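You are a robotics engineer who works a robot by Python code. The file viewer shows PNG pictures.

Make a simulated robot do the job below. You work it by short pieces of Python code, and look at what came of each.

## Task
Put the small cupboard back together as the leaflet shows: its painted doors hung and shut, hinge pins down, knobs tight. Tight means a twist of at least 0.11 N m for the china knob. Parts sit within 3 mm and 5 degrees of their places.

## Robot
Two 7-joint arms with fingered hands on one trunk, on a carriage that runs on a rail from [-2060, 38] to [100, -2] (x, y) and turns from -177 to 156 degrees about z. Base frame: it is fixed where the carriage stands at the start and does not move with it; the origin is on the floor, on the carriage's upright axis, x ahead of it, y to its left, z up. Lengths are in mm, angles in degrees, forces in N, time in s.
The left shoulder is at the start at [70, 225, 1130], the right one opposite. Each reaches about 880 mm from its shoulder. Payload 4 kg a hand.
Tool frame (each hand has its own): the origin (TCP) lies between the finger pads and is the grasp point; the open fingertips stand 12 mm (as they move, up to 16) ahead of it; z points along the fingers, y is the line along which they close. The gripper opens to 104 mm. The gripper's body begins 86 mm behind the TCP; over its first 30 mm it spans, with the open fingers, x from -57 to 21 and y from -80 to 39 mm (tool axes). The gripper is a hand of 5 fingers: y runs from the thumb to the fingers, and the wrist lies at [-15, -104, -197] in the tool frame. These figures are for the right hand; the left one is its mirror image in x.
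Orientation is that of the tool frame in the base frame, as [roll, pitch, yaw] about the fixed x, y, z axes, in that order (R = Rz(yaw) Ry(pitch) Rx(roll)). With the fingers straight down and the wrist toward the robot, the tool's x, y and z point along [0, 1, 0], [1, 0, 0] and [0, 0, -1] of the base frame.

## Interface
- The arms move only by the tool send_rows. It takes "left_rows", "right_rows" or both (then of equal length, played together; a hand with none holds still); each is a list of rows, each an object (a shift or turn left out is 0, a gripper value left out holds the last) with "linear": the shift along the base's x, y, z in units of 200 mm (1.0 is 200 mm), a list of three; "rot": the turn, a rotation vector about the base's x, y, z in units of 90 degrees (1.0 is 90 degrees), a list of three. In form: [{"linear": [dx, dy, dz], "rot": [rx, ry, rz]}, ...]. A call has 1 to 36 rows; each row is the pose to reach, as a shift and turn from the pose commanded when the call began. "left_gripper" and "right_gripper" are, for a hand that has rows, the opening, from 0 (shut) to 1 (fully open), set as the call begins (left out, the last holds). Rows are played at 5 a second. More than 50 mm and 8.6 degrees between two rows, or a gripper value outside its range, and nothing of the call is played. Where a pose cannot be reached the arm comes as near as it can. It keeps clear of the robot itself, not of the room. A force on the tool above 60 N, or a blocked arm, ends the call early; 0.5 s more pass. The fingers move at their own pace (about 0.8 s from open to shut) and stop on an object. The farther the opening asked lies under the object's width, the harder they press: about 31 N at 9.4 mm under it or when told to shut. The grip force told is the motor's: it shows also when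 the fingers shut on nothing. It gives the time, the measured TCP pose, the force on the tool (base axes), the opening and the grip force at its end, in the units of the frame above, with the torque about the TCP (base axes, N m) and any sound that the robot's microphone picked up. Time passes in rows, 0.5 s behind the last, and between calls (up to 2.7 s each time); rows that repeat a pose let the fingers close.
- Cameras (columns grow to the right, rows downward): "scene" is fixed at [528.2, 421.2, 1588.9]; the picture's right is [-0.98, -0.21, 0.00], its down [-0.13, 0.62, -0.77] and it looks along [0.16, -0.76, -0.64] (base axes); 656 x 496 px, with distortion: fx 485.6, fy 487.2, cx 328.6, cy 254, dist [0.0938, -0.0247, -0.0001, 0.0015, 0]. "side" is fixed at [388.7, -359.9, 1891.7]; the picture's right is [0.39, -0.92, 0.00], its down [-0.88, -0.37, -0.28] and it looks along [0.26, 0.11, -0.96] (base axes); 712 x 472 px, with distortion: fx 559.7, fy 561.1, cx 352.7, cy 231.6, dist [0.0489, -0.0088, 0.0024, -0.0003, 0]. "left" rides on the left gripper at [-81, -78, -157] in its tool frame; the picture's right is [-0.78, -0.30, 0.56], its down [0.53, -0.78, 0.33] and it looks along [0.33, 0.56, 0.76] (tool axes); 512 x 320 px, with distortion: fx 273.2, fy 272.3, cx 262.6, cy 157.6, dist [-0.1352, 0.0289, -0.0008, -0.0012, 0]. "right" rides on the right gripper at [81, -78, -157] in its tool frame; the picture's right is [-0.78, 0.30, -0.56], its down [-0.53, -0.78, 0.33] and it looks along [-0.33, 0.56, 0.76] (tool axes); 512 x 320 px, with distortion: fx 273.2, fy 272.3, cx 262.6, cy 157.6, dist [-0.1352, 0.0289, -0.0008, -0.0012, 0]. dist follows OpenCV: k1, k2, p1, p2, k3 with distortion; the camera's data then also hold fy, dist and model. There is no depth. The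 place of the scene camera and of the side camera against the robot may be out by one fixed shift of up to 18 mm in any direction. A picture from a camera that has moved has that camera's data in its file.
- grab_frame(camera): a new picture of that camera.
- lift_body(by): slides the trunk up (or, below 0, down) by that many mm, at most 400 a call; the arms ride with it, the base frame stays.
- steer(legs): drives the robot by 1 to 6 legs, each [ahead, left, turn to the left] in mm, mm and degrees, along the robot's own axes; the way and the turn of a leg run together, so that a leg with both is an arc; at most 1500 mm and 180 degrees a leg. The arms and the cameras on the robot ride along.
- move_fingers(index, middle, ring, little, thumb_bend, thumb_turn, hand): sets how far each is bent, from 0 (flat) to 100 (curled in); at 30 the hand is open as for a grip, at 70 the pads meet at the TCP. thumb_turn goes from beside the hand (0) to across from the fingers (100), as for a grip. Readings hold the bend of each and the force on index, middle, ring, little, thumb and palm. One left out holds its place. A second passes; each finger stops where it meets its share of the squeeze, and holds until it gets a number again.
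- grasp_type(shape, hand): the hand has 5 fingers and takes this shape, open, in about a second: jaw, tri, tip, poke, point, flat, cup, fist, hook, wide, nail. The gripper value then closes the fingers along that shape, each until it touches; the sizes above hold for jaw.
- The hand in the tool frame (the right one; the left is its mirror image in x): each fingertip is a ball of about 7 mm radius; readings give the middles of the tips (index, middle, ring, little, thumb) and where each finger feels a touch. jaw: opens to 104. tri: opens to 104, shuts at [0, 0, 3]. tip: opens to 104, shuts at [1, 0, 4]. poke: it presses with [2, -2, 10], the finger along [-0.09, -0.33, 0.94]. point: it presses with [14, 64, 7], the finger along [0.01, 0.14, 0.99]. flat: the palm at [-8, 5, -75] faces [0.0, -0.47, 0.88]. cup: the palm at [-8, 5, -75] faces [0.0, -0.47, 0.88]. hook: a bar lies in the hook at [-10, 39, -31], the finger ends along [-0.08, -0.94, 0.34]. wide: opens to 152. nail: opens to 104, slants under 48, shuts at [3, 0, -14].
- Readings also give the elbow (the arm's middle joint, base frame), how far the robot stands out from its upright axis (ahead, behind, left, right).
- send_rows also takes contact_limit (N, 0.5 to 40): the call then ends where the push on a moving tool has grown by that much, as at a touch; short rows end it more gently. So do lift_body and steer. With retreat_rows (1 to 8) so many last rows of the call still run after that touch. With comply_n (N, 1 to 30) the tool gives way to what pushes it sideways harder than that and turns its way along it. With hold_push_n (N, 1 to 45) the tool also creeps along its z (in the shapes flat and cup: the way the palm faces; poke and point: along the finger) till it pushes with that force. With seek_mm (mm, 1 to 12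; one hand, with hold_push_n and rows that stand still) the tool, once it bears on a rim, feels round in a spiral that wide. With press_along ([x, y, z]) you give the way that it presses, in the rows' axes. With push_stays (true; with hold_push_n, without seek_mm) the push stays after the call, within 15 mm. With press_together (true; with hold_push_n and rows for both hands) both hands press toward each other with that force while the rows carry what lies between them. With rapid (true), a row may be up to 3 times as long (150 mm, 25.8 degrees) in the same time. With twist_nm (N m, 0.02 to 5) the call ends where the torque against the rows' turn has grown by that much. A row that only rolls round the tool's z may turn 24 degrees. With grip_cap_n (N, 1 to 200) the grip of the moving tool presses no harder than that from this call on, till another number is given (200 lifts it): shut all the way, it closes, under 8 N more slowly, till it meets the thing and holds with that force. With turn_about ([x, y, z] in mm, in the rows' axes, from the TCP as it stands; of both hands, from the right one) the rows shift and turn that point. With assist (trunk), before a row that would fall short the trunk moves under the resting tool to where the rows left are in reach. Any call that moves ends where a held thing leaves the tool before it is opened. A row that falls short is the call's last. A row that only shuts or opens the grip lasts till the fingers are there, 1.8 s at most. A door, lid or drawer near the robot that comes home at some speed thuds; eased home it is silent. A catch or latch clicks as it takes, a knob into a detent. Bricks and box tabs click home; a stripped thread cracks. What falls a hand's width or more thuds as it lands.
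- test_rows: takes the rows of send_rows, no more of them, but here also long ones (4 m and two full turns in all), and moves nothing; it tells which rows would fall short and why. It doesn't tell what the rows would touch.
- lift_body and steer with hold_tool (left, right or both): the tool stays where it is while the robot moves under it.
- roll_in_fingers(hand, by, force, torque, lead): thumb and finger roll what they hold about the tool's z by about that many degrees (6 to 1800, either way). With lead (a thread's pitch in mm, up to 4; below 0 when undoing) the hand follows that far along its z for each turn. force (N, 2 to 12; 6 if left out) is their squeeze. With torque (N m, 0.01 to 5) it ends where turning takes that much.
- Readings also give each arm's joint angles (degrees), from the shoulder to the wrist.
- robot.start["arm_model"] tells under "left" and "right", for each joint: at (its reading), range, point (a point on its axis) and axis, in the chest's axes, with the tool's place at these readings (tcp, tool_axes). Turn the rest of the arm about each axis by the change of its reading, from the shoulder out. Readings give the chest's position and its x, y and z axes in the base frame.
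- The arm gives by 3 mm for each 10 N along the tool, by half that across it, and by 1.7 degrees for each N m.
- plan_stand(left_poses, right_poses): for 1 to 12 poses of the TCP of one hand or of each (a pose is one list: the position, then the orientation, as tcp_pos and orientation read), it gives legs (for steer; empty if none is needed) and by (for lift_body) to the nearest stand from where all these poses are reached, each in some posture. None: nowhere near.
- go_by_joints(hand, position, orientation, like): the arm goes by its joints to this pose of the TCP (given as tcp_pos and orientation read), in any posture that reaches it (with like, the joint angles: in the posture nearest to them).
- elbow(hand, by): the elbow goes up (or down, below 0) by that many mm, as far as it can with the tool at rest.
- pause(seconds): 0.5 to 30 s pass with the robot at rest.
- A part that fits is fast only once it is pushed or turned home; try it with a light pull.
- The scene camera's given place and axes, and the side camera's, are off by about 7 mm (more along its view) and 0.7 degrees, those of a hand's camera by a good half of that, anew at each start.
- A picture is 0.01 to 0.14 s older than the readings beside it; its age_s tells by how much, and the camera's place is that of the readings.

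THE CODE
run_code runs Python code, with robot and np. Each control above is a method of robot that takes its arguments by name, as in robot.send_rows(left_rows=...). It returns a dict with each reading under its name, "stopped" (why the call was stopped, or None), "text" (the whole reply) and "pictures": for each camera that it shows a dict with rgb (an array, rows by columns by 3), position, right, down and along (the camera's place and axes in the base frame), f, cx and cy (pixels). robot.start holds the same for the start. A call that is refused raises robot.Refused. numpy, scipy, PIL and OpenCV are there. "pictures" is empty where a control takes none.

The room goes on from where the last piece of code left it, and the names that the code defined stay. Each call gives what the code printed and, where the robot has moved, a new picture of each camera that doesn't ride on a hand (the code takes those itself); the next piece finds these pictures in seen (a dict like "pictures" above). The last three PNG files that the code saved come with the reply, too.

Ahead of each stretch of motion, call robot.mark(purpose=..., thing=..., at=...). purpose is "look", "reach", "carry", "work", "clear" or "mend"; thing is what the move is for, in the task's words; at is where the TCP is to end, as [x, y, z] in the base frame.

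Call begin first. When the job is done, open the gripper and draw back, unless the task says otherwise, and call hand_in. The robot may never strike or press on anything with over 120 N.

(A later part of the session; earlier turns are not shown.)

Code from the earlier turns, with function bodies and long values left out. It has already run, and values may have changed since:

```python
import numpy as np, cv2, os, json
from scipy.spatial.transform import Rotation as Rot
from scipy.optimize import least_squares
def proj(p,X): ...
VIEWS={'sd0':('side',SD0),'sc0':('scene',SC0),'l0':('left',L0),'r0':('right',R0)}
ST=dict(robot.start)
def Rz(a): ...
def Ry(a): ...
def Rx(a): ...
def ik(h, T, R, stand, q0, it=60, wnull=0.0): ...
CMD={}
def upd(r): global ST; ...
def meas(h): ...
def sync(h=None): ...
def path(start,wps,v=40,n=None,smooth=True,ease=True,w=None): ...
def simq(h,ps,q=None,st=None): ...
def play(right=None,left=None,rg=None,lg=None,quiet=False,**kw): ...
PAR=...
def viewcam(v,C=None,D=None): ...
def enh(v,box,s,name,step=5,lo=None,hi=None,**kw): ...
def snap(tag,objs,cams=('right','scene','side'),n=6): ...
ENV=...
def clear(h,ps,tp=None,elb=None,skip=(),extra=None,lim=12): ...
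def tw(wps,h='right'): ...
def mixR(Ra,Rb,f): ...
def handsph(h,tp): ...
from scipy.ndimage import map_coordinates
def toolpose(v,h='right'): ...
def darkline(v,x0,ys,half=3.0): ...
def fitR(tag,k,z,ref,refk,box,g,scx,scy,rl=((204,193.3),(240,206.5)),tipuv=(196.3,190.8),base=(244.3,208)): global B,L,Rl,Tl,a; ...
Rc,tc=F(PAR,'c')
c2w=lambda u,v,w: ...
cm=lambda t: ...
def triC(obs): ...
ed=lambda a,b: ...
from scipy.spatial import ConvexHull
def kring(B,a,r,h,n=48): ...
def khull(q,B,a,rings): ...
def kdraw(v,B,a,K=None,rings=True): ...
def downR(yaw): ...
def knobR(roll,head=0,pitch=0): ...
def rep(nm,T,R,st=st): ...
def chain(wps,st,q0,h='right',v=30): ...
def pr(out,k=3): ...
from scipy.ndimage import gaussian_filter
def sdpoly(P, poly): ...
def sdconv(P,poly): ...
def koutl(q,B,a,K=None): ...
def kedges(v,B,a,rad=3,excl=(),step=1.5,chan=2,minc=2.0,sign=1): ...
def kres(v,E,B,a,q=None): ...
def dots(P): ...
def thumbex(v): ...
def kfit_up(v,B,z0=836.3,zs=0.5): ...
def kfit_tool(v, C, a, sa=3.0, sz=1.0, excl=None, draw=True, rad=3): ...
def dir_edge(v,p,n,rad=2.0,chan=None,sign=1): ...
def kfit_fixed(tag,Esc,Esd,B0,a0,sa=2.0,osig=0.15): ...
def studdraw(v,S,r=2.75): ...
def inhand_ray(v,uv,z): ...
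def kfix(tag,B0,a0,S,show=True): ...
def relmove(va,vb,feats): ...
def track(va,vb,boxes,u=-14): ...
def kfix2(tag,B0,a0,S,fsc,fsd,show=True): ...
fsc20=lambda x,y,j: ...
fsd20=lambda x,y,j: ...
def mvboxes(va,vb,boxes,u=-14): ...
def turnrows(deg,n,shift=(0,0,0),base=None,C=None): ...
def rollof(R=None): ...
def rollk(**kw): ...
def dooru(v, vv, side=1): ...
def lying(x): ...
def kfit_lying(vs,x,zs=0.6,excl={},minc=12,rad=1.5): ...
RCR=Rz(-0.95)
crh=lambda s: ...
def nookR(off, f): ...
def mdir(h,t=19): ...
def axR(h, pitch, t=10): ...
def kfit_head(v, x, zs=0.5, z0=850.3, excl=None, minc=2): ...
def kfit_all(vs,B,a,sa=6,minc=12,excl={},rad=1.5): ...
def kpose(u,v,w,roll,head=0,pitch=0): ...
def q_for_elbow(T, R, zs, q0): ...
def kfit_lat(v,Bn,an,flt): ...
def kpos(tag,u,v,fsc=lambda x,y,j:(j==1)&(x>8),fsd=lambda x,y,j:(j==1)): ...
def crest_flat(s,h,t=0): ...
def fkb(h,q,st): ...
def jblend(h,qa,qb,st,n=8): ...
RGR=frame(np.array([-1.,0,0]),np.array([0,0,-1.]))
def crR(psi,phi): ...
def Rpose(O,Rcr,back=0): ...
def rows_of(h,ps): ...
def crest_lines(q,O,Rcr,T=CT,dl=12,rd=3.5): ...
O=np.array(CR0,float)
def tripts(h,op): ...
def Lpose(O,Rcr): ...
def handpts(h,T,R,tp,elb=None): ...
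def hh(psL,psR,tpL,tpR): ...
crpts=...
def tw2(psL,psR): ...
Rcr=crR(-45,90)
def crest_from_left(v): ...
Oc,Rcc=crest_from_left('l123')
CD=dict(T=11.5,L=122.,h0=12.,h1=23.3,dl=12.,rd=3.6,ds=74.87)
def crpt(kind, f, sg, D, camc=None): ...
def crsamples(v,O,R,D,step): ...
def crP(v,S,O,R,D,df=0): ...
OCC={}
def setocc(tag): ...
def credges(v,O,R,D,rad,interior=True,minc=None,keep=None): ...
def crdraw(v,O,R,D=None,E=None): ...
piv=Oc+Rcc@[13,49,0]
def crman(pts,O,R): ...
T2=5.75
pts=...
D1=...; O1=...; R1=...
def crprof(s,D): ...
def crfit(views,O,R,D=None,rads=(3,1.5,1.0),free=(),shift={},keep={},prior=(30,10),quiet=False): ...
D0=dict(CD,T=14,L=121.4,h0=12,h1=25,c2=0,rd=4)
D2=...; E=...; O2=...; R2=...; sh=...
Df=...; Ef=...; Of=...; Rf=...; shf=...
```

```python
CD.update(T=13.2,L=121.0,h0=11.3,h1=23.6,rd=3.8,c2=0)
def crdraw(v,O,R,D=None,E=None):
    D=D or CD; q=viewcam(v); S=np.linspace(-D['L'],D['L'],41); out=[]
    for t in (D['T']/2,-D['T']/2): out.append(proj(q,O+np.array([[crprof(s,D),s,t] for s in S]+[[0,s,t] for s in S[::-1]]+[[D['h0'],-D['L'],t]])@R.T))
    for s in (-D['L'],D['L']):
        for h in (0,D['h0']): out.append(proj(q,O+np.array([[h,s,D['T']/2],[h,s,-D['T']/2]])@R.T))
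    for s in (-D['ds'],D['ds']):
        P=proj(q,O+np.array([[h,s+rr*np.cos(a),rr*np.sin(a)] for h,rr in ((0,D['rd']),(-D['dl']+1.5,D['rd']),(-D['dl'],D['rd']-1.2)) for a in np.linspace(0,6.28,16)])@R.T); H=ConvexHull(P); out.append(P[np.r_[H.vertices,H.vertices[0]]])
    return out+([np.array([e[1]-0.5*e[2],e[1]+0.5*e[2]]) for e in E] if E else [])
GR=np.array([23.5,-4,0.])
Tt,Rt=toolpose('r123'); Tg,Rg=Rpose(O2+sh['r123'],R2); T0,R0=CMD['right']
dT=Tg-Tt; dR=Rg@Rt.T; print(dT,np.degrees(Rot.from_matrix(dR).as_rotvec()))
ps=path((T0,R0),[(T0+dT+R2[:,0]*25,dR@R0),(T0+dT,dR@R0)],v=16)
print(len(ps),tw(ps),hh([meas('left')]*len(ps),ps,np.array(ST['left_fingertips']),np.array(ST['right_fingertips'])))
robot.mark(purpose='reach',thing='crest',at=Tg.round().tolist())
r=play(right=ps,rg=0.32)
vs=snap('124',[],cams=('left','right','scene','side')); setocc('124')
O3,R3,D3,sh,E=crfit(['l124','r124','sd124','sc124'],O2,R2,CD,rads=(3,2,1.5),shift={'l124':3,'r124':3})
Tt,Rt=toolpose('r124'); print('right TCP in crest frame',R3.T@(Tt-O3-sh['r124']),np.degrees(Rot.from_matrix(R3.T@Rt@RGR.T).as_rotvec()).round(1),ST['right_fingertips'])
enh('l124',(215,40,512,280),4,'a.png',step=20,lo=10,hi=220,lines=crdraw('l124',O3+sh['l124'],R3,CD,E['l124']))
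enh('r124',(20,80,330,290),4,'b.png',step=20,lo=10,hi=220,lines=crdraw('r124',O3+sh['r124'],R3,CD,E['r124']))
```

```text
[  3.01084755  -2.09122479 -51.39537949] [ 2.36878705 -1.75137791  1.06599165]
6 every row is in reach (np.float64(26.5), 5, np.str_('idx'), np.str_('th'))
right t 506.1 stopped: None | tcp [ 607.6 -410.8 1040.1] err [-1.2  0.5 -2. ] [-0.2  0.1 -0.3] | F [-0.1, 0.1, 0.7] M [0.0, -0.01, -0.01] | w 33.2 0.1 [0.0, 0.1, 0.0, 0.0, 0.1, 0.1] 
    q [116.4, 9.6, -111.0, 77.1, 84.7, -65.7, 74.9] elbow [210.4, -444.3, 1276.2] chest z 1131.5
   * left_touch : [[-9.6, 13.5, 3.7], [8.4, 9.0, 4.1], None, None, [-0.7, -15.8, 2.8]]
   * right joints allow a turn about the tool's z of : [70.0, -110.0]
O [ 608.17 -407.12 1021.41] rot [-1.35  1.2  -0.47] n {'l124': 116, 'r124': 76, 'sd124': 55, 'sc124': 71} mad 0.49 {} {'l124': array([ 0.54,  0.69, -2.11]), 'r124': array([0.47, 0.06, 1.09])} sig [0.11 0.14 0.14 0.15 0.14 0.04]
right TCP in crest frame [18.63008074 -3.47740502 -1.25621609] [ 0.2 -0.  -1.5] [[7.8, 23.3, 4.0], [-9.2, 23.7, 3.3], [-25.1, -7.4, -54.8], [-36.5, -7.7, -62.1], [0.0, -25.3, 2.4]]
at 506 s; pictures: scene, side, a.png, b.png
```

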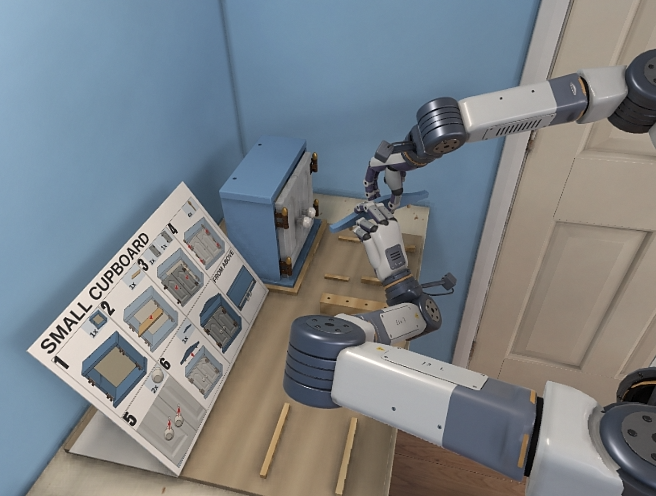

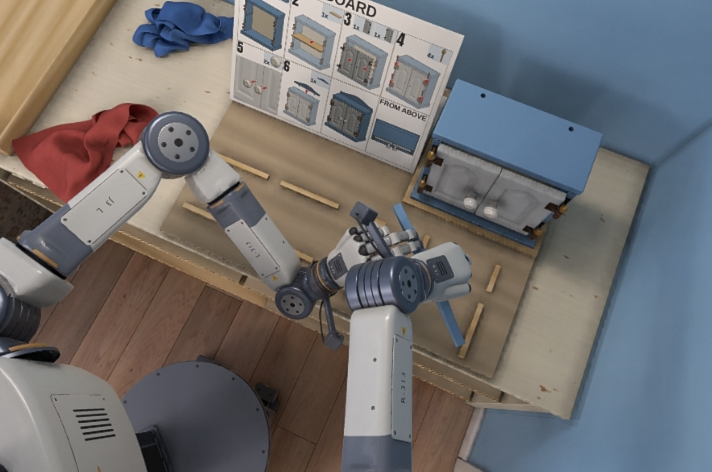

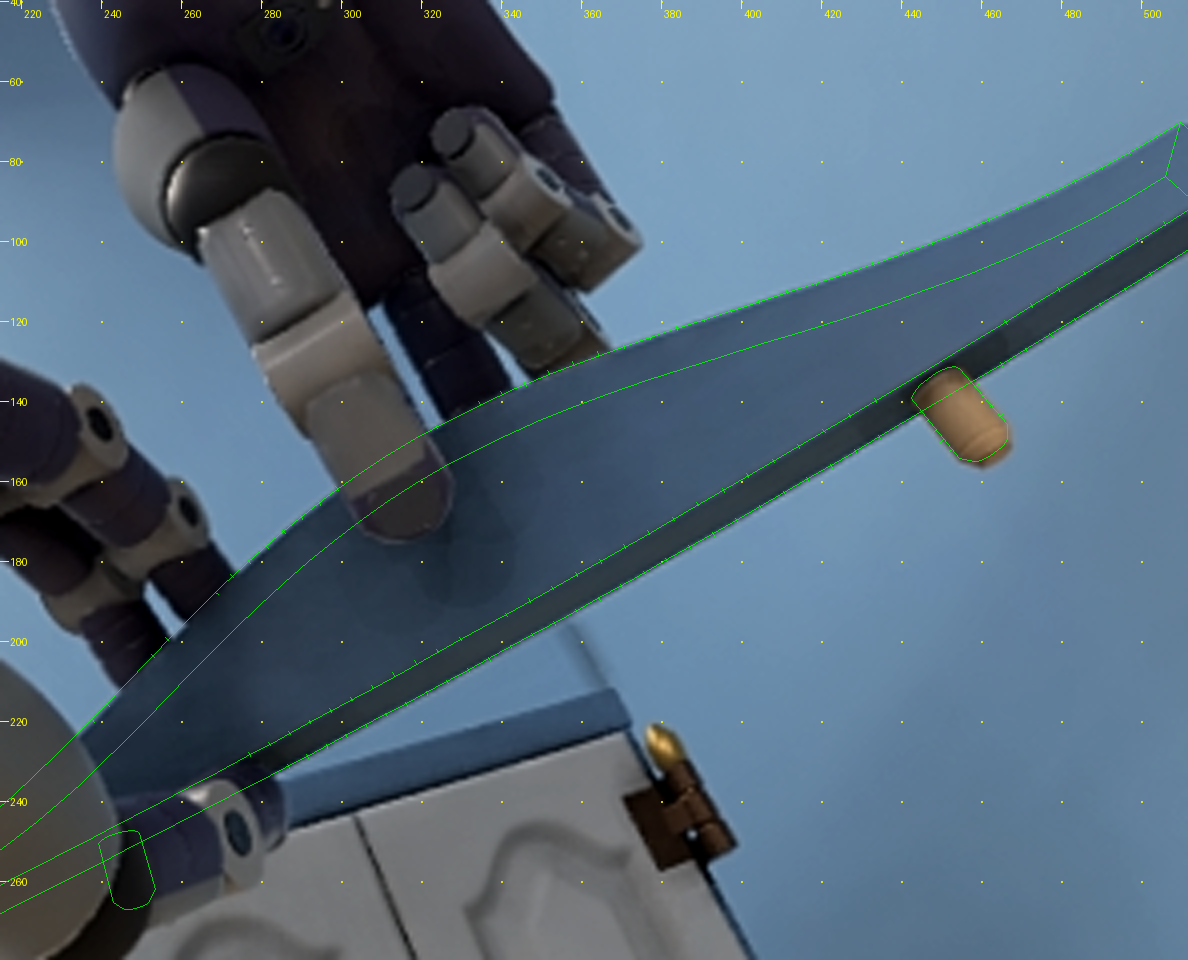

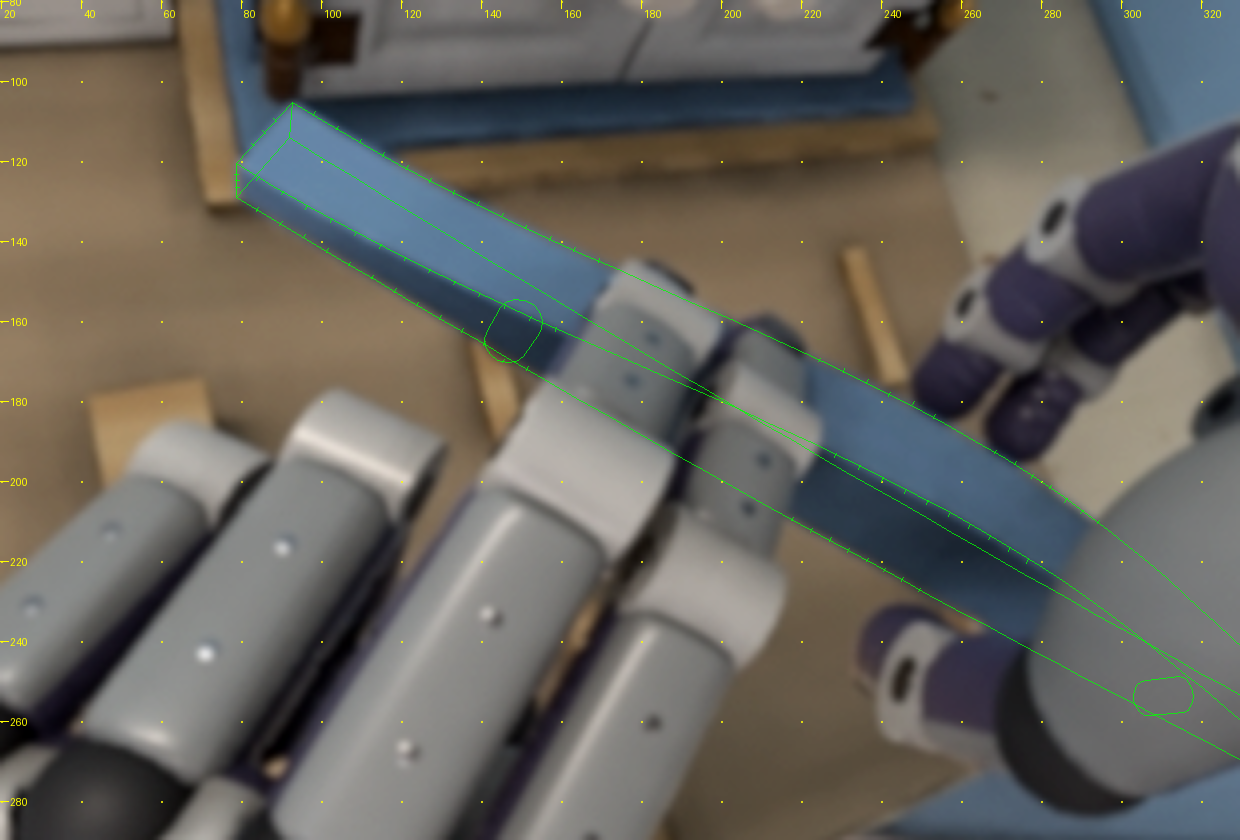

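```python
T0,R0=CMD['right']
ps=[(T0+R3[:,0]*1.5,R0)]*5
r=play(right=ps,rg=0,grip_cap_n=20)
print(ST['right_fingertips'],ST['left_finger forces'],ST['left_ft_force'])
```

```text
right t 507.5 stopped: None | tcp [ 607.6 -411.8 1042.5] err [-1.2 -0.4 -1.1] [-0.2  0.1 -0.3] | F [0.2, -0.2, -0.1] M [0.01, -0.03, -0.03] | w 4.9 20.1 [7.8, 4.1, 0.1, 0.0, 10.9, 0.0] 
    q [116.6, 9.6, -110.9, 76.9, 84.9, -65.9, 74.7] elbow [210.4, -444.3, 1276.2] chest z 1131.5
   * left_mean force : [-0.01, 0.25, -0.63]
   * left_touch : [[-9.7, 14.2, 3.0], [8.4, 9.7, 4.2], None, None, [-1.4, -16.1, 3.3]]
   * right_mean force : [0.13, -0.5, 0.36]
   * right_touch : [[9.3, 5.1, 5.2], [-8.1, 4.5, 4.1], None, None, [0.0, -10.3, 4.3]]
   * right joints allow a turn about the tool's z of : [70.0, -110.0]
[[8.5, 9.9, 4.4], [-9.2, 8.6, 4.2], [-24.6, -7.1, -57.1], [-36.5, -7.7, -63.0], [-0.2, -15.6, 3.3]] [6.0, 5.6, 0.0, 0.0, 13.6, 0.1] [-1.3, 0.4, -2.5]
at 508 s; pictures: scene, side
```

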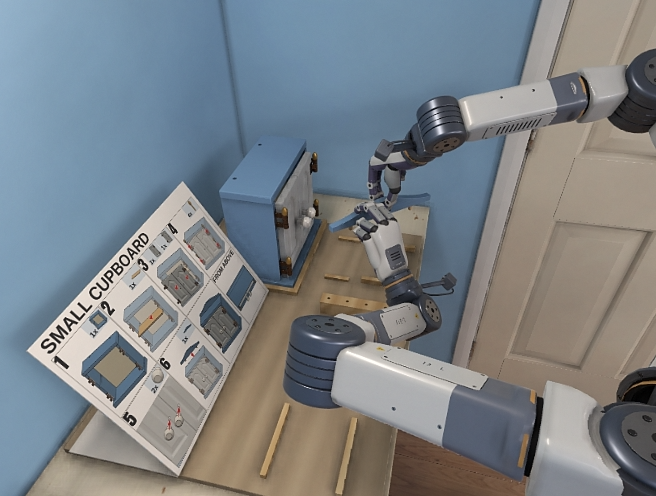

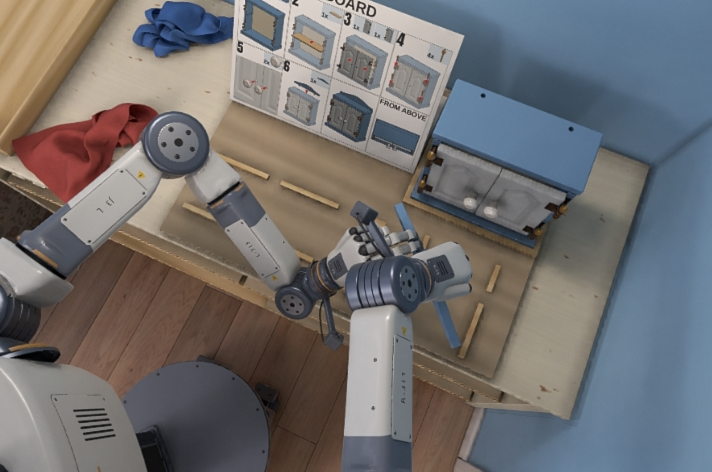

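```python
T0,R0=CMD['left']; zb=-R0[:,2]
Te=T0+zb*95+np.array([15,45,30])
ps=[(T0,R0),(T0+zb*2,R0)]+path((T0+zb*2,R0),[(T0+zb*40,R0),(Te,R0)],v=28)
o=simq('left',ps); pr(o,4); print(len(ps),tw(ps,'left'),hh(ps,[meas('right')]*len(ps),tripts('left',55),np.array(ST['right_fingertips'])))
print(clear('left',ps,elb=[x[2][3] for x in o],skip=[k for k in ENV if k.startswith(('crest','dow'))],lim=25))
robot.mark(purpose='clear',thing='crest',at=Te.round().tolist())
r=play(left=ps,lg=0.5)
print(ST['right_fingertips'],ST['right_finger forces'])
vs=snap('125',[],cams=('left','right','scene','side')); setocc('125')
for k in [k for k in ENV if k.startswith(('crest','dow'))]: ENV.pop(k)
O4,R4,D4,sh,E=crfit(['l125','r125','sd125','sc125'],O3,R3,CD,rads=(5,3,2,1.5),shift={'l125':3,'r125':3})
Tt,Rt=toolpose('r125'); print('right TCP in crest frame',R4.T@(Tt-O4-sh['r125']),np.degrees(Rot.from_matrix(R4.T@Rt@RGR.T).as_rotvec()).round(1))
enh('l125',(160,20,512,280),3,'a.png',step=20,lo=10,hi=220,lines=crdraw('l125',O4+sh['l125'],R4,CD,E['l125']))
enh('r125',(20,80,330,290),4,'b.png',step=20,lo=10,hi=220,lines=crdraw('r125',O4+sh['r125'],R4,CD,E['r125']))
```

```text
0 [82, 30, -115, 102, -54, -94, 121] 0.0 [629, 41, 1081]
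   4 [72, 37, -105, 114, -64, -91, 111] 0.0 [628, 92, 1037]
   8 [64, 48, -97, 128, -68, -87, 104] 0.0 [623, 164, 1025]
9 every row is in reach (np.float64(27.5), 0, np.str_('idx'), np.str_('th'))
{}
left t 510.6 stopped: None | tcp [ 589.2 -257.5 1066.8] err [-1.3 -1.3  0.2] [-0.1 -0.1 -0.1] | F [0.6, -0.1, 0.0] M [0.0, 0.02, 0.0] | w 52.5 0.1 [0.0, 0.0, 0.0, 0.0, 0.0, 0.0] 
    q [79.4, 45.5, -113.7, 127.4, -63.3, -96.8, 109.2] elbow [632.2, 135.7, 1075.1] chest z 1129.2
   * right_touch : [[8.8, 1.8, 4.0], [-9.3, 5.4, 3.9], None, None, [-2.0, -10.0, 3.7]]
   * left joints allow a turn about the tool's z of : [280.0, -160.0]
[[9.5, 7.0, 5.3], [-8.9, 9.9, 4.9], [-25.1, -4.5, -64.9], [-37.4, -6.4, -69.4], [-3.7, -14.7, 2.7]] [9.4, 10.2, 0.1, 0.1, 19.5, 0.1]
O [ 605.99 -408.64 1021.65] rot [-3.53 -7.16  2.02] n {'l125': 86, 'r125': 20, 'sd125': 8, 'sc125': 22} mad 0.35 {} {'l125': array([-3.59, 12.49, -5.03]), 'r125': array([ 2.8 , -1.97,  0.3 ])} sig [0.34 0.35 0.39 0.39 0.42 0.11]
right TCP in crest frame [20.3899943  -0.65314362 -1.08587756] [-2.1  7.5  0.9]
at 511 s; pictures: scene, side, a.png, b.png
```

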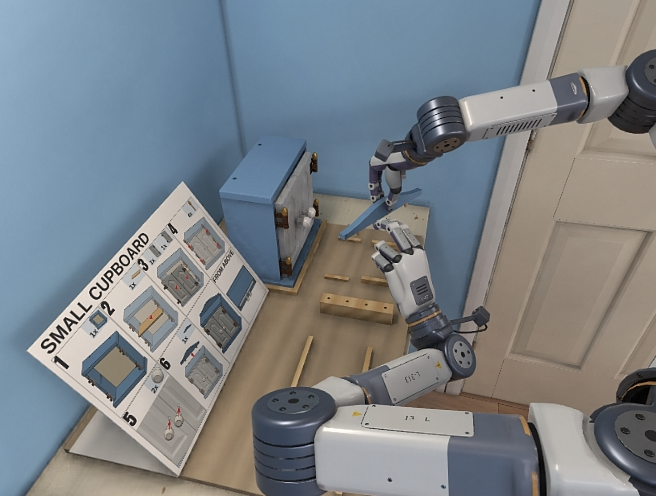

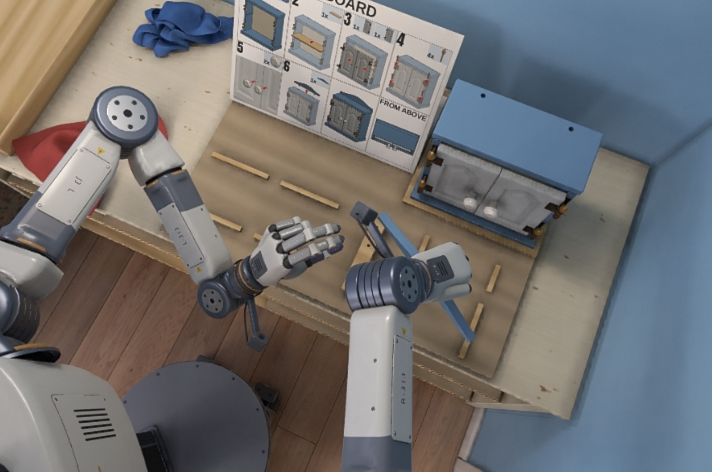

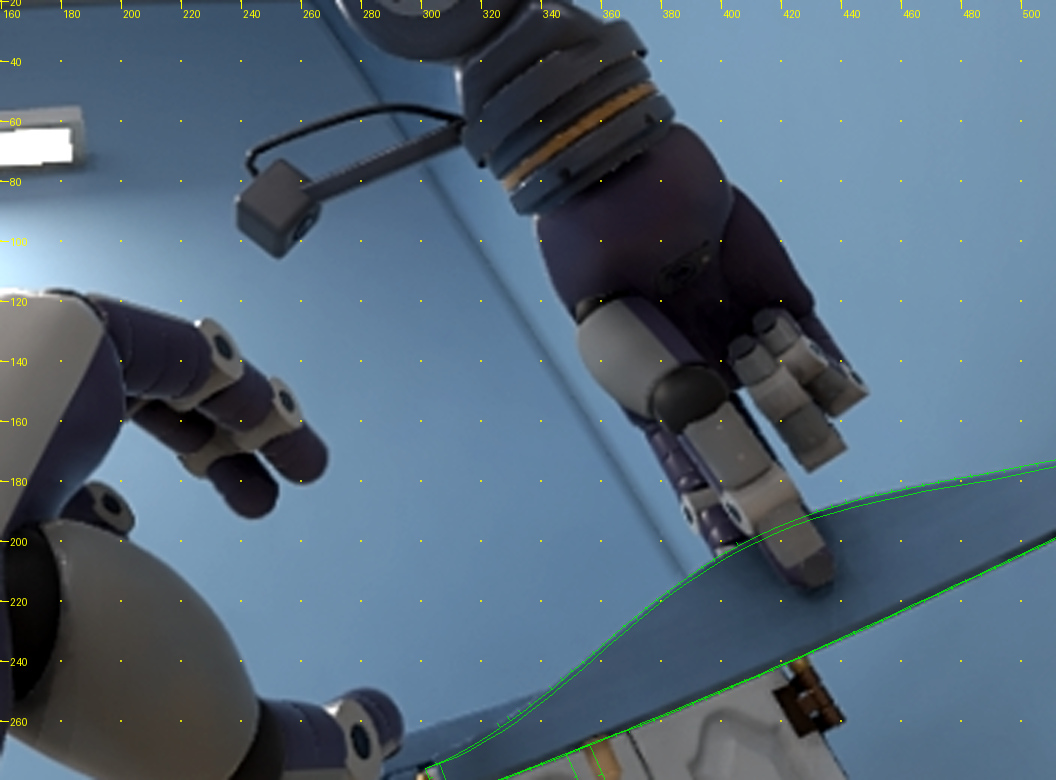

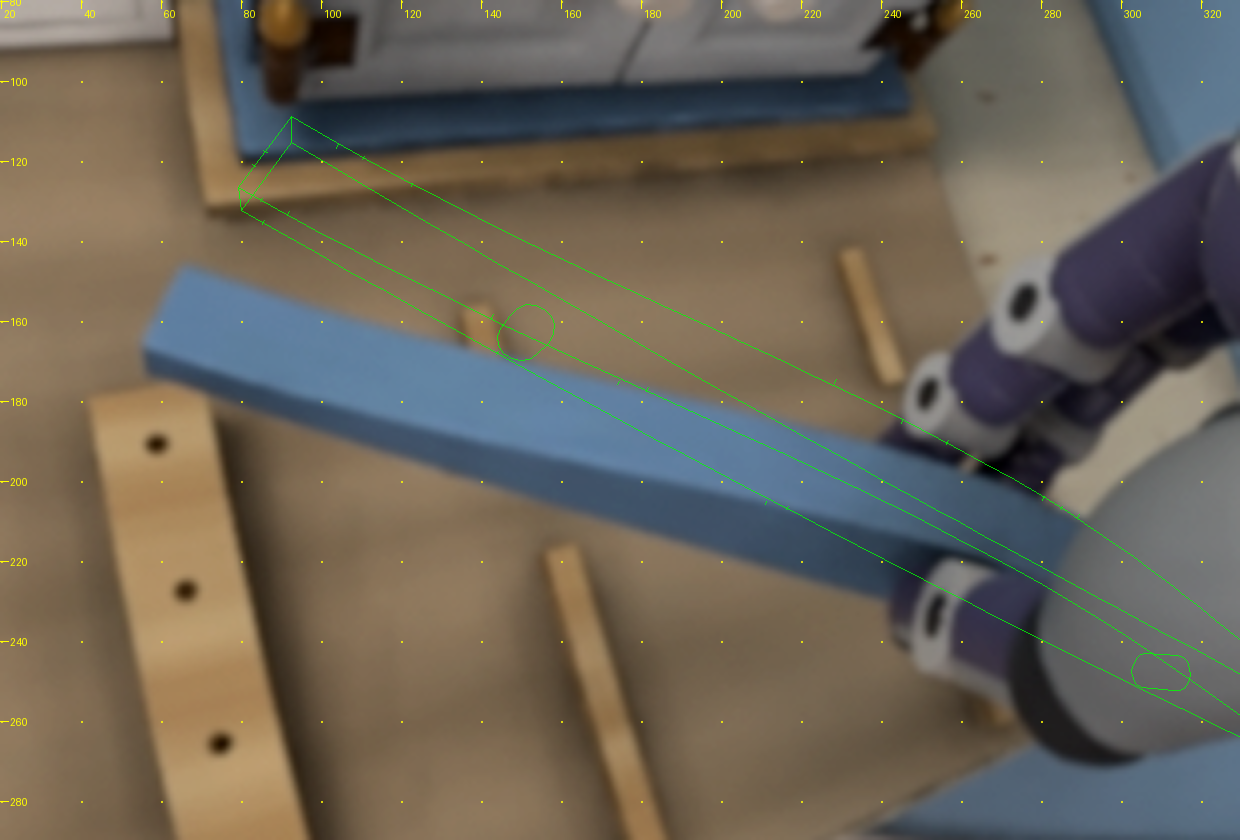

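```python
piv=O3+R3@[17,-4,0]; R4=Rz(12)@R3; O4=piv-R4@[17,-4,0]
O4,R4=crman([('r125',(11.3,121,-6.6),(65.5,145.5)),('r125',(11.3,121,6.6),(55,165)),('r125',(0,121,6.6),(56.5,172.5)),('l125',(-6,75,0),(360,272)),('sc125',(11.3,-121,-6.6),(417,188)),('sc125',(0,121,6.6),(342,240))],O4,R4)
O4,R4,D4,sh,E=crfit(['l125','r125','sd125','sc125'],O4,R4,CD,rads=(5,3,2,1.5),shift={'l125':3,'r125':3})
Tt,Rt=toolpose('r125'); print('right TCP in crest frame',R4.T@(Tt-O4-sh['r125']),np.degrees(Rot.from_matrix(R4.T@Rt@RGR.T).as_rotvec()).round(1))
ORt,RRt=Rt.T@(O4+sh['r125']-Tt),Rt.T@R4
vs=snap('126',[],cams=('left','right','scene','side')); OCC['126']=OCC['125']
O5,R5,D5,sh5,E5=crfit(['l126','r126','sd126','sc126'],O4,R4,CD,rads=(5,3,2,1.5),shift={'l126':3,'r126':3})
Tt,Rt=toolpose('r126'); print('right TCP in crest frame',R5.T@(Tt-O5-sh5['r126']),np.degrees(Rot.from_matrix(R5.T@Rt@RGR.T).as_rotvec()).round(1))
enh('l126',(260,100,512,300),4,'a.png',step=20,lo=10,hi=220,lines=crdraw('l126',O5+sh5['l126'],R5,CD,E5['l126']))
enh('r126',(20,80,330,290),4,'b.png',step=20,lo=10,hi=220,lines=crdraw('r126',O5+sh5['r126'],R5,CD,E5['r126']))
enh('sc126',(325,175,440,250),9,'c.png',step=10,lo=10,hi=220,lines=crdraw('sc126',O5,R5,CD,E5['sc126']))
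```

```text
[-3.3  1.8 -3.1  1.1 -0.4 -0.6] [ 0.1 -0.3 -0.   0.3 -0.2 -0.5 -0.1  0.6  0.1 -0.1  1.8 -0.1]
O [ 603.59 -404.78 1019.67] rot [1.4  2.17 0.76] n {'l125': 128, 'r125': 101, 'sd125': 61, 'sc125': 93} mad 0.39 {} {'l125': array([-0.65,  0.53, -1.68]), 'r125': array([-0.04, -0.37,  1.31])} sig [0.09 0.15 0.15 0.1  0.15 0.03]
right TCP in crest frame [21.6721734  -2.5638455  -4.32771262] [-11.9  -3.4  -0.8]
O [ 603.56 -404.79 1019.66] rot [0.02 0.01 0.01] n {'l126': 130, 'r126': 101, 'sd126': 60, 'sc126': 93} mad 0.39 {} {'l126': array([-0.61,  0.46, -1.66]), 'r126': array([ 0.04, -0.36,  1.17])} sig [0.1  0.17 0.15 0.1  0.15 0.03]
right TCP in crest frame [21.82234189 -2.57977295 -4.26917169] [-11.9  -3.4  -0.8]
at 511 s; pictures: a.png, b.png, c.png
```

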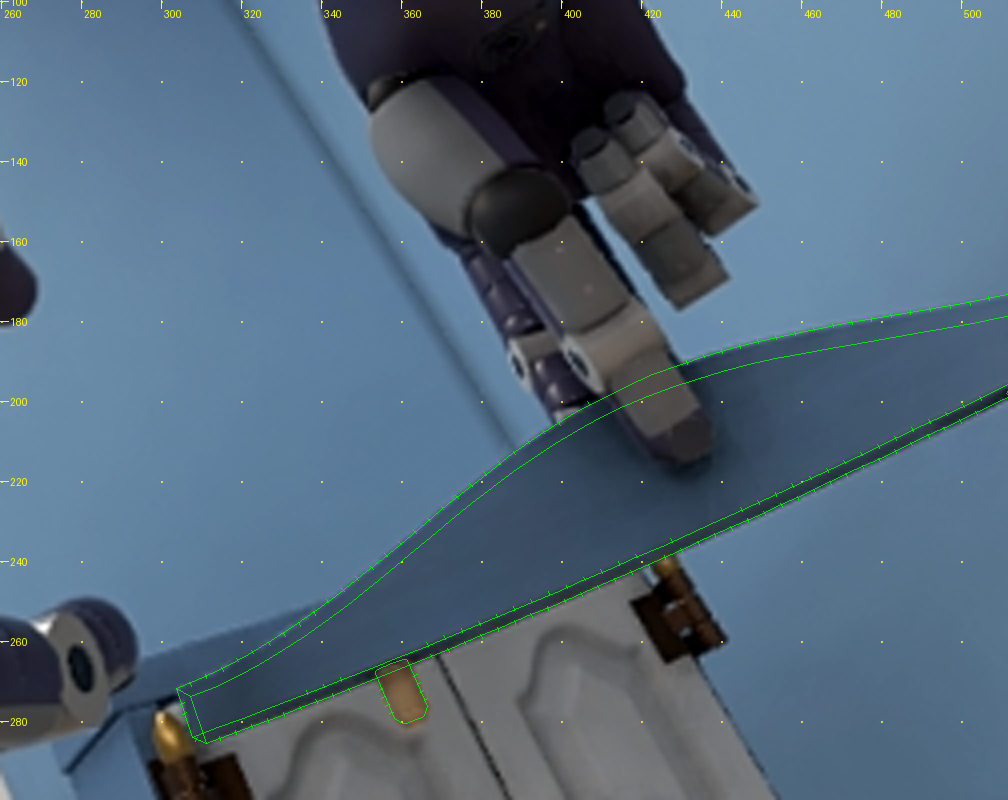

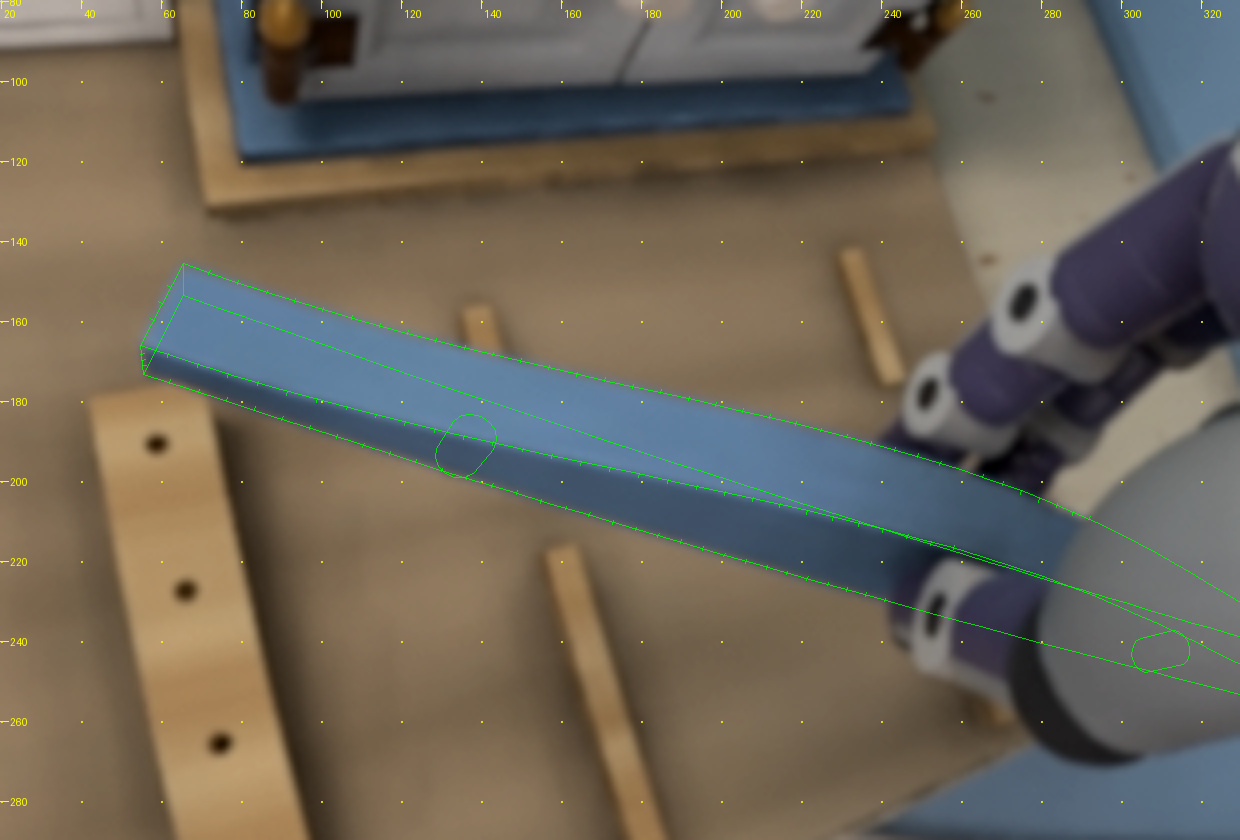

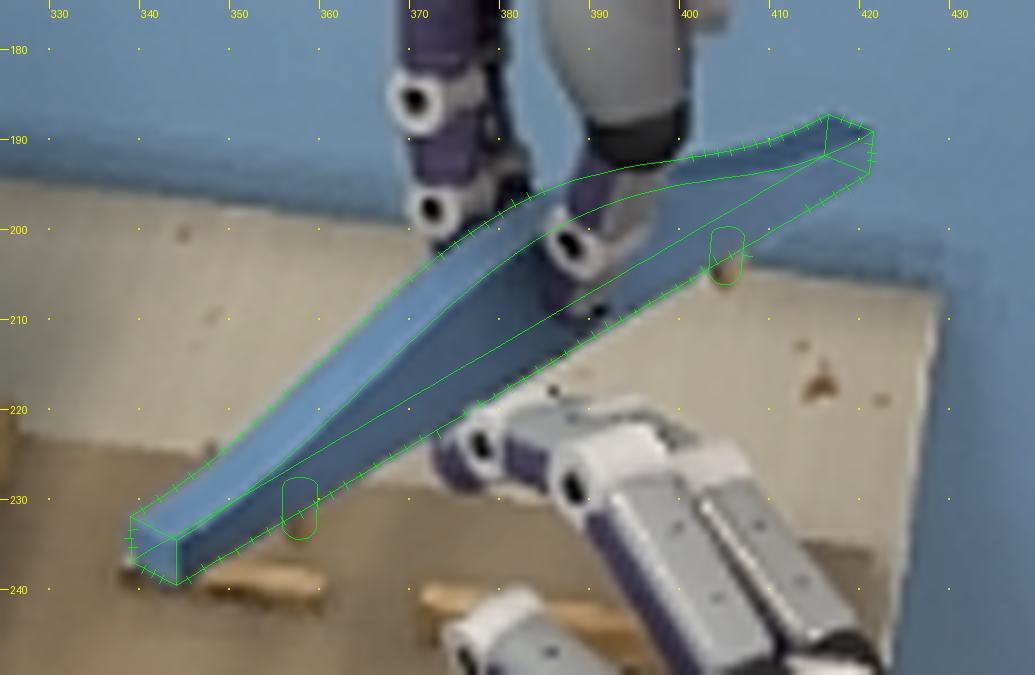

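```python
ORt,RRt=Rt.T@(O5+sh5['r126']-Tt),Rt.T@R5
RCU=Rc@Ry(-90)   # crest axes (h,s,t) when home
def crhome(dz,du=0,dv=0): return c2w(PAR['du']+du,dv,PAR['th']+dz)
def tool_for(O,Rcr): R=Rcr@RRt.T; return np.array(O)-R@ORt,R
T0,R0=meas('right'); q=np.array(ST['right_joint angles'])
for h in (-25,-10,5,15,25):
    q,e,P=ik('right',T0,R0,(97,-4,h,1130),q,it=30,wnull=0.03); print('  h',h,q.round().astype(int).tolist(),round(e,1),P[3].round())
heldR=ORt+crpts@RRt.T
for hh_,lift in ((25,130),(20,130),(25,160),(30,130)):
    st_=(97,-4,hh_,1130+lift); q1,e,P=ik('right',T0+[0,0,lift],R0,st_,q,it=30,wnull=0.03)
    Th,Rh=tool_for(crhome(38,-3),RCU); ps=path((T0+[0,0,lift],R0),[(Th+[-70,10,22],mixR(R0,Rh,0.85)),(Th,Rh),tool_for(crhome(0),RCU)]); o=simq('right',ps,q1,st_); print(hh_,lift); pr(o,4)
    print(clear('right',ps[:-3],elb=[x[2][3] for x in o][:-3],extra=heldR,lim=25))
```

```text
h -25 [120, 33, -113, 94, 78, -73, 83] 0.0 [ 231. -500. 1270.]
  h -10 [124, 56, -114, 108, 72, -82, 85] 0.0 [ 250. -537. 1236.]
  h 5 [128, 82, -110, 118, 66, -96, 81] 0.0 [ 271. -550. 1164.]
  h 15 [126, 99, -101, 123, 62, -105, 74] 0.0 [ 286. -537. 1107.]
  h 25 [120, 115, -87, 126, 60, -109, 67] 0.0 [ 292. -511. 1069.]
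25 130
   0 [109, 113, -81, 123, 62, -102, 67] 0.0 [289, -515, 1224]
   4 [102, 99, -83, 95, 63, -80, 45] 0.0 [369, -500, 1255]
   8 [96, 78, -84, 54, 75, -61, 15] 0.0 [477, -437, 1272]
   10 [91, 78, -85, 54, 77, -56, 17] 0.0 [476, -438, 1263]
{}
20 130
   0 [111, 105, -85, 122, 62, -101, 70] 0.0 [290, -527, 1236]
   4 [104, 91, -87, 93, 64, -79, 47] 0.0 [368, -507, 1264]
   8 [97, 69, -86, 50, 76, -60, 16] 0.0 [476, -436, 1277]
   10 [91, 70, -85, 50, 77, -55, 17] 0.0 [476, -437, 1265]
{}
25 160
   0 [109, 114, -82, 123, 62, -102, 67] 0.0 [289, -515, 1253]
   4 [102, 100, -86, 96, 63, -77, 47] 0.0 [363, -502, 1283]
   8 [95, 79, -88, 55, 77, -56, 17] 0.0 [473, -440, 1297]
   10 [89, 78, -88, 54, 79, -51, 18] 0.0 [474, -439, 1289]
{}
30 130
   0 [108, 121, -78, 124, 62, -103, 63] 0.0 [287, -501, 1213]
   4 [101, 107, -81, 96, 64, -80, 43] 0.0 [368, -490, 1248]
   8 [96, 86, -83, 56, 75, -62, 15] 0.0 [478, -434, 1267]
   10 [91, 86, -85, 57, 77, -56, 16] 0.0 [476, -435, 1263]
{}
at 511 s; pictures: none, as the robot has not moved
```

```python
robot.mark(purpose='carry',thing='crest',at=tool_for(crhome(0),RCU)[0].round().tolist())
r=upd(robot.steer(legs=[[0,0,61]],hold_tool='right')); sync()
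for k in ('time','stopped','robot x, y, heading','chest position','left_tcp_pos','right_tcp_pos','right_orientation','right_joint angles','right_elbow','right_finger forces'): print(k,r[k])
if r['stopped'] is None:
    r=upd(robot.lift_body(by=130)); sync()
    for k in ('time','stopped','chest position','left_tcp_pos','right_tcp_pos','right_orientation','right_joint angles','right_elbow','right_finger forces','right_fingertips'): print(k,r[k])
vs=snap('127',[],cams=('right','scene','side')); setocc('127')
def crest_by_hand(v):
    Tt,Rt=toolpose(v); return Tt+Rt@ORt,Rt@RRt
def crlook(tag,rads=(4,2.5,1.5),keep={},sig=3):
    global ORt,RRt
    v='r'+tag; setocc(tag); O_,R_=crest_by_hand(v)
    O_,R_,_,sh,E=crfit([v,'sd'+tag,'sc'+tag],O_,R_,CD,rads=rads,shift={v:sig},keep=keep)
    Tt,Rt=toolpose(v); ORt,RRt=Rt.T@(O_+sh[v]-Tt),Rt.T@R_
    print('TCP in crest',(-RRt.T@ORt).round(1),np.degrees(Rot.from_matrix(RRt.T@RGR.T).as_rotvec()).round(1))
    return O_,R_,sh,E
O6,R6,sh,E=crlook('127')
enh('r127',(20,80,330,290),4,'b.png',step=20,lo=10,hi=220,lines=crdraw('r127',O6+sh['r127'],R6,CD,E['r127']))
```

```text
time 519.7
stopped None
robot x, y, heading [102.6, -2.8, 20.2]
chest position [97.8, -2.5, 1128.3]
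left_tcp_pos [559.6, 302.5, 1066.0]
right_tcp_pos [606.5, -411.7, 1043.7]
right_orientation [-179.6, -2.9, 46.1]
right_joint angles [150.0, 109.7, -113.4, 125.3, 54.8, -115.4, 64.4]
right_elbow [315.2, -510.6, 1040.6]
right_finger forces [11.2, 9.6, 0.0, 0.0, 20.8, 0.0]
time 521.9
stopped None
chest position [98.8, -2.6, 1258.5]
left_tcp_pos [561.1, 303.1, 1195.9]
right_tcp_pos [607.3, -411.4, 1171.8]
right_orientation [-179.6, -2.8, 46.1]
right_joint angles [150.0, 109.7, -113.5, 125.2, 54.8, -115.4, 64.4]
right_elbow [312.9, -507.7, 1169.1]
right_finger forces [13.3, 8.9, 0.1, 0.0, 22.1, 0.0]
right_fingertips [[11.5, 5.8, 3.7], [-9.5, 9.0, 3.9], [-25.1, -4.5, -64.9], [-37.4, -6.4, -69.4], [-0.6, -15.7, 4.2]]
O [ 603.2  -403.66 1150.08] rot [ 2.18 -3.69  0.36] n {'r127': 29, 'sd127': 6, 'sc127': 66} mad 0.94 {} {'r127': array([ 2.66, -0.29,  0.68])} sig [0.23 0.45 0.3  0.24 0.37 0.15]
TCP in crest [21.9 -3.1 -3.7] [-12.4  -1.9   3.2]
at 522 s; pictures: scene, side, b.png
```

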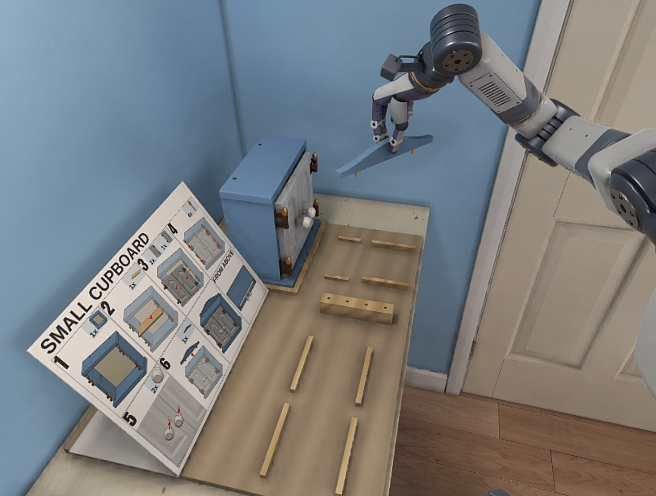

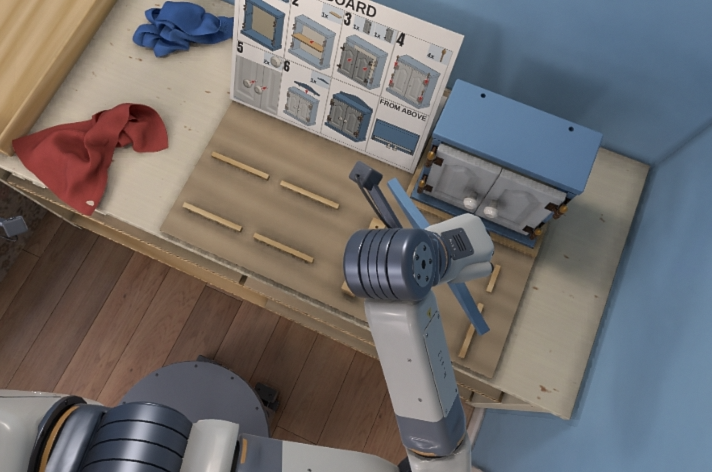

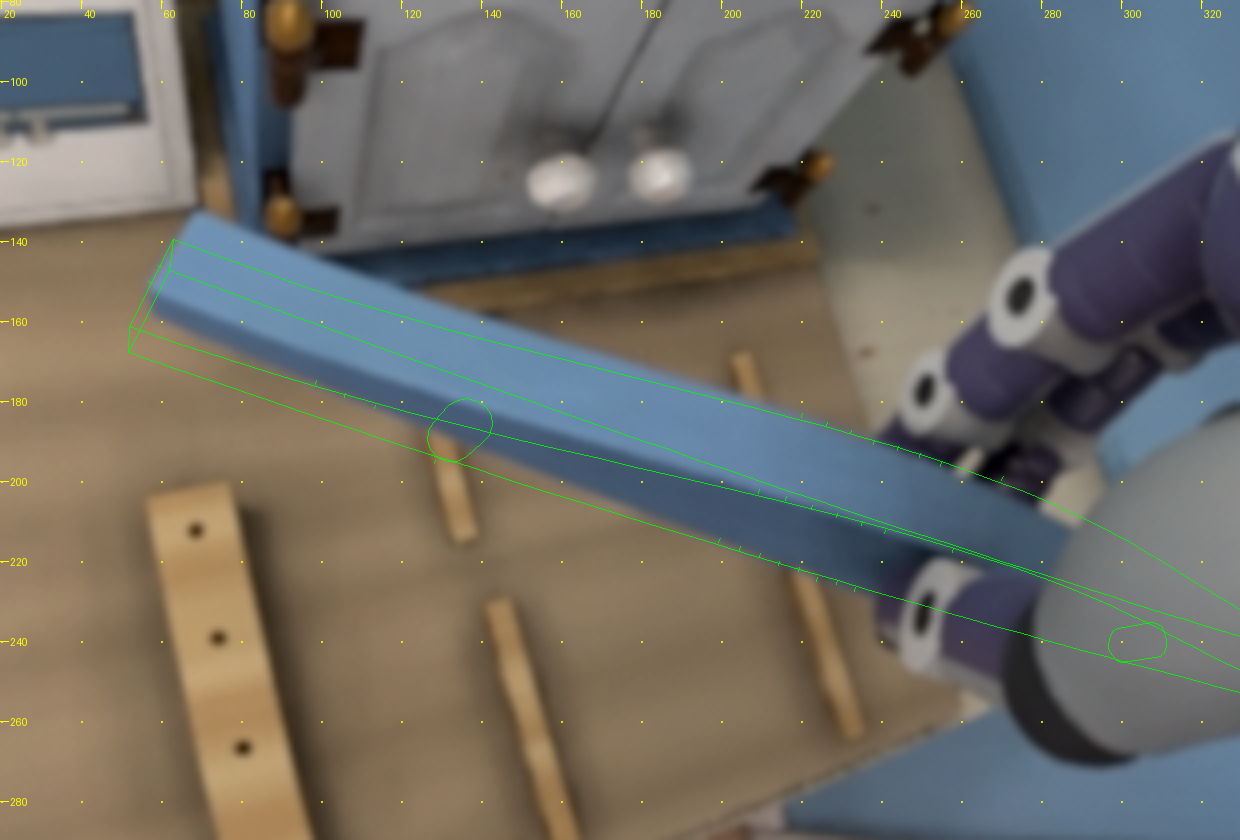

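```python
def crcoarse(v,O_,R_,span=8):
    rgb=VIEWS[v][1]['rgb'].astype(float); g=sum(np.hypot(*np.gradient(gaussian_filter(rgb[...,k],1.5))) for k in range(3))
    S=[s for s in crsamples(v,O_,R_,CD,5) if s[0] in (2,3) and (s[1] if s[0]==2 else s[2])>0 or s[0] in(0,1) and s[1]>0.2]
    X=np.array([crpt(k,f,sg,CD) for k,f,sg,_ in S]); q=viewcam(v); best=(-1,); piv=np.array([17,-3,0])
    for a in np.arange(-span,span+0.1,0.5):
        for b in np.arange(-4,4.1,1):
            for dt in (-1.5,0,1.5):
                R=R_@Rx(a)@Rz(b); Oo=O_+R_@(piv+[0,0,dt])-R@piv; P=proj(q,Oo+X@R.T); sc=np.sqrt(map_coordinates(g,[P[:,1],P[:,0]],order=1)).mean()
                if sc>best[0]: best=(sc,Oo,R,a,b,dt)
    print('coarse',best[3:]); return best[1],best[2]
def crlook(tag,rads=(3,2,1.5),keep={},sig=3,coarse=True,views=None):
    global ORt,RRt
    v='r'+tag; O_,R_=crest_by_hand(v)
    if tag not in OCC: setocc(tag)
    if coarse: O_,R_=crcoarse(v,O_,R_)
    O_,R_,_,sh,E=crfit(views or [v,'sd'+tag,'sc'+tag],O_,R_,CD,rads=rads,shift={v:sig},keep=keep)
    Tt,Rt=toolpose(v); ORt,RRt=Rt.T@(O_+sh[v]-Tt),Rt.T@R_
    print('TCP in crest',(-RRt.T@ORt).round(1),np.degrees(Rot.from_matrix(RRt.T@RGR.T).as_rotvec()).round(1))
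    return O_,R_,sh,E
Tt,Rt=toolpose('r126'); ORt,RRt=Rt.T@(O5+sh5['r126']-Tt),Rt.T@R5
O6,R6,sh,E=crlook('127',rads=(4,3,2,1.5))
enh('r127',(20,80,330,290),4,'b.png',step=20,lo=10,hi=220,lines=crdraw('r127',O6+sh['r127'],R6,CD,E['r127']))
enh('sc127',(328,120,440,190),9,'c.png',step=10,lo=10,hi=220,lines=crdraw('sc127',O6,R6,CD,E['sc127']))
enh('sd127',(370,165,510,345),5,'a.png',step=10,lo=10,hi=220,lines=crdraw('sd127',O6,R6,CD,E['sd127']))
```

```text
coarse (np.float64(-3.0), np.float64(-4.0), 1.5)
O [ 605.05 -402.95 1148.53] rot [-3.03  1.77 -1.94] n {'r127': 73, 'sd127': 55, 'sc127': 104} mad 0.51 {} {'r127': array([-3.72,  1.09,  7.69])} sig [0.1  0.15 0.1  0.15 0.22 0.05]
TCP in crest [16.6 -3.2 -8.7] [-6.7 -3.  -0.3]
at 522 s; pictures: b.png, c.png, a.png
```

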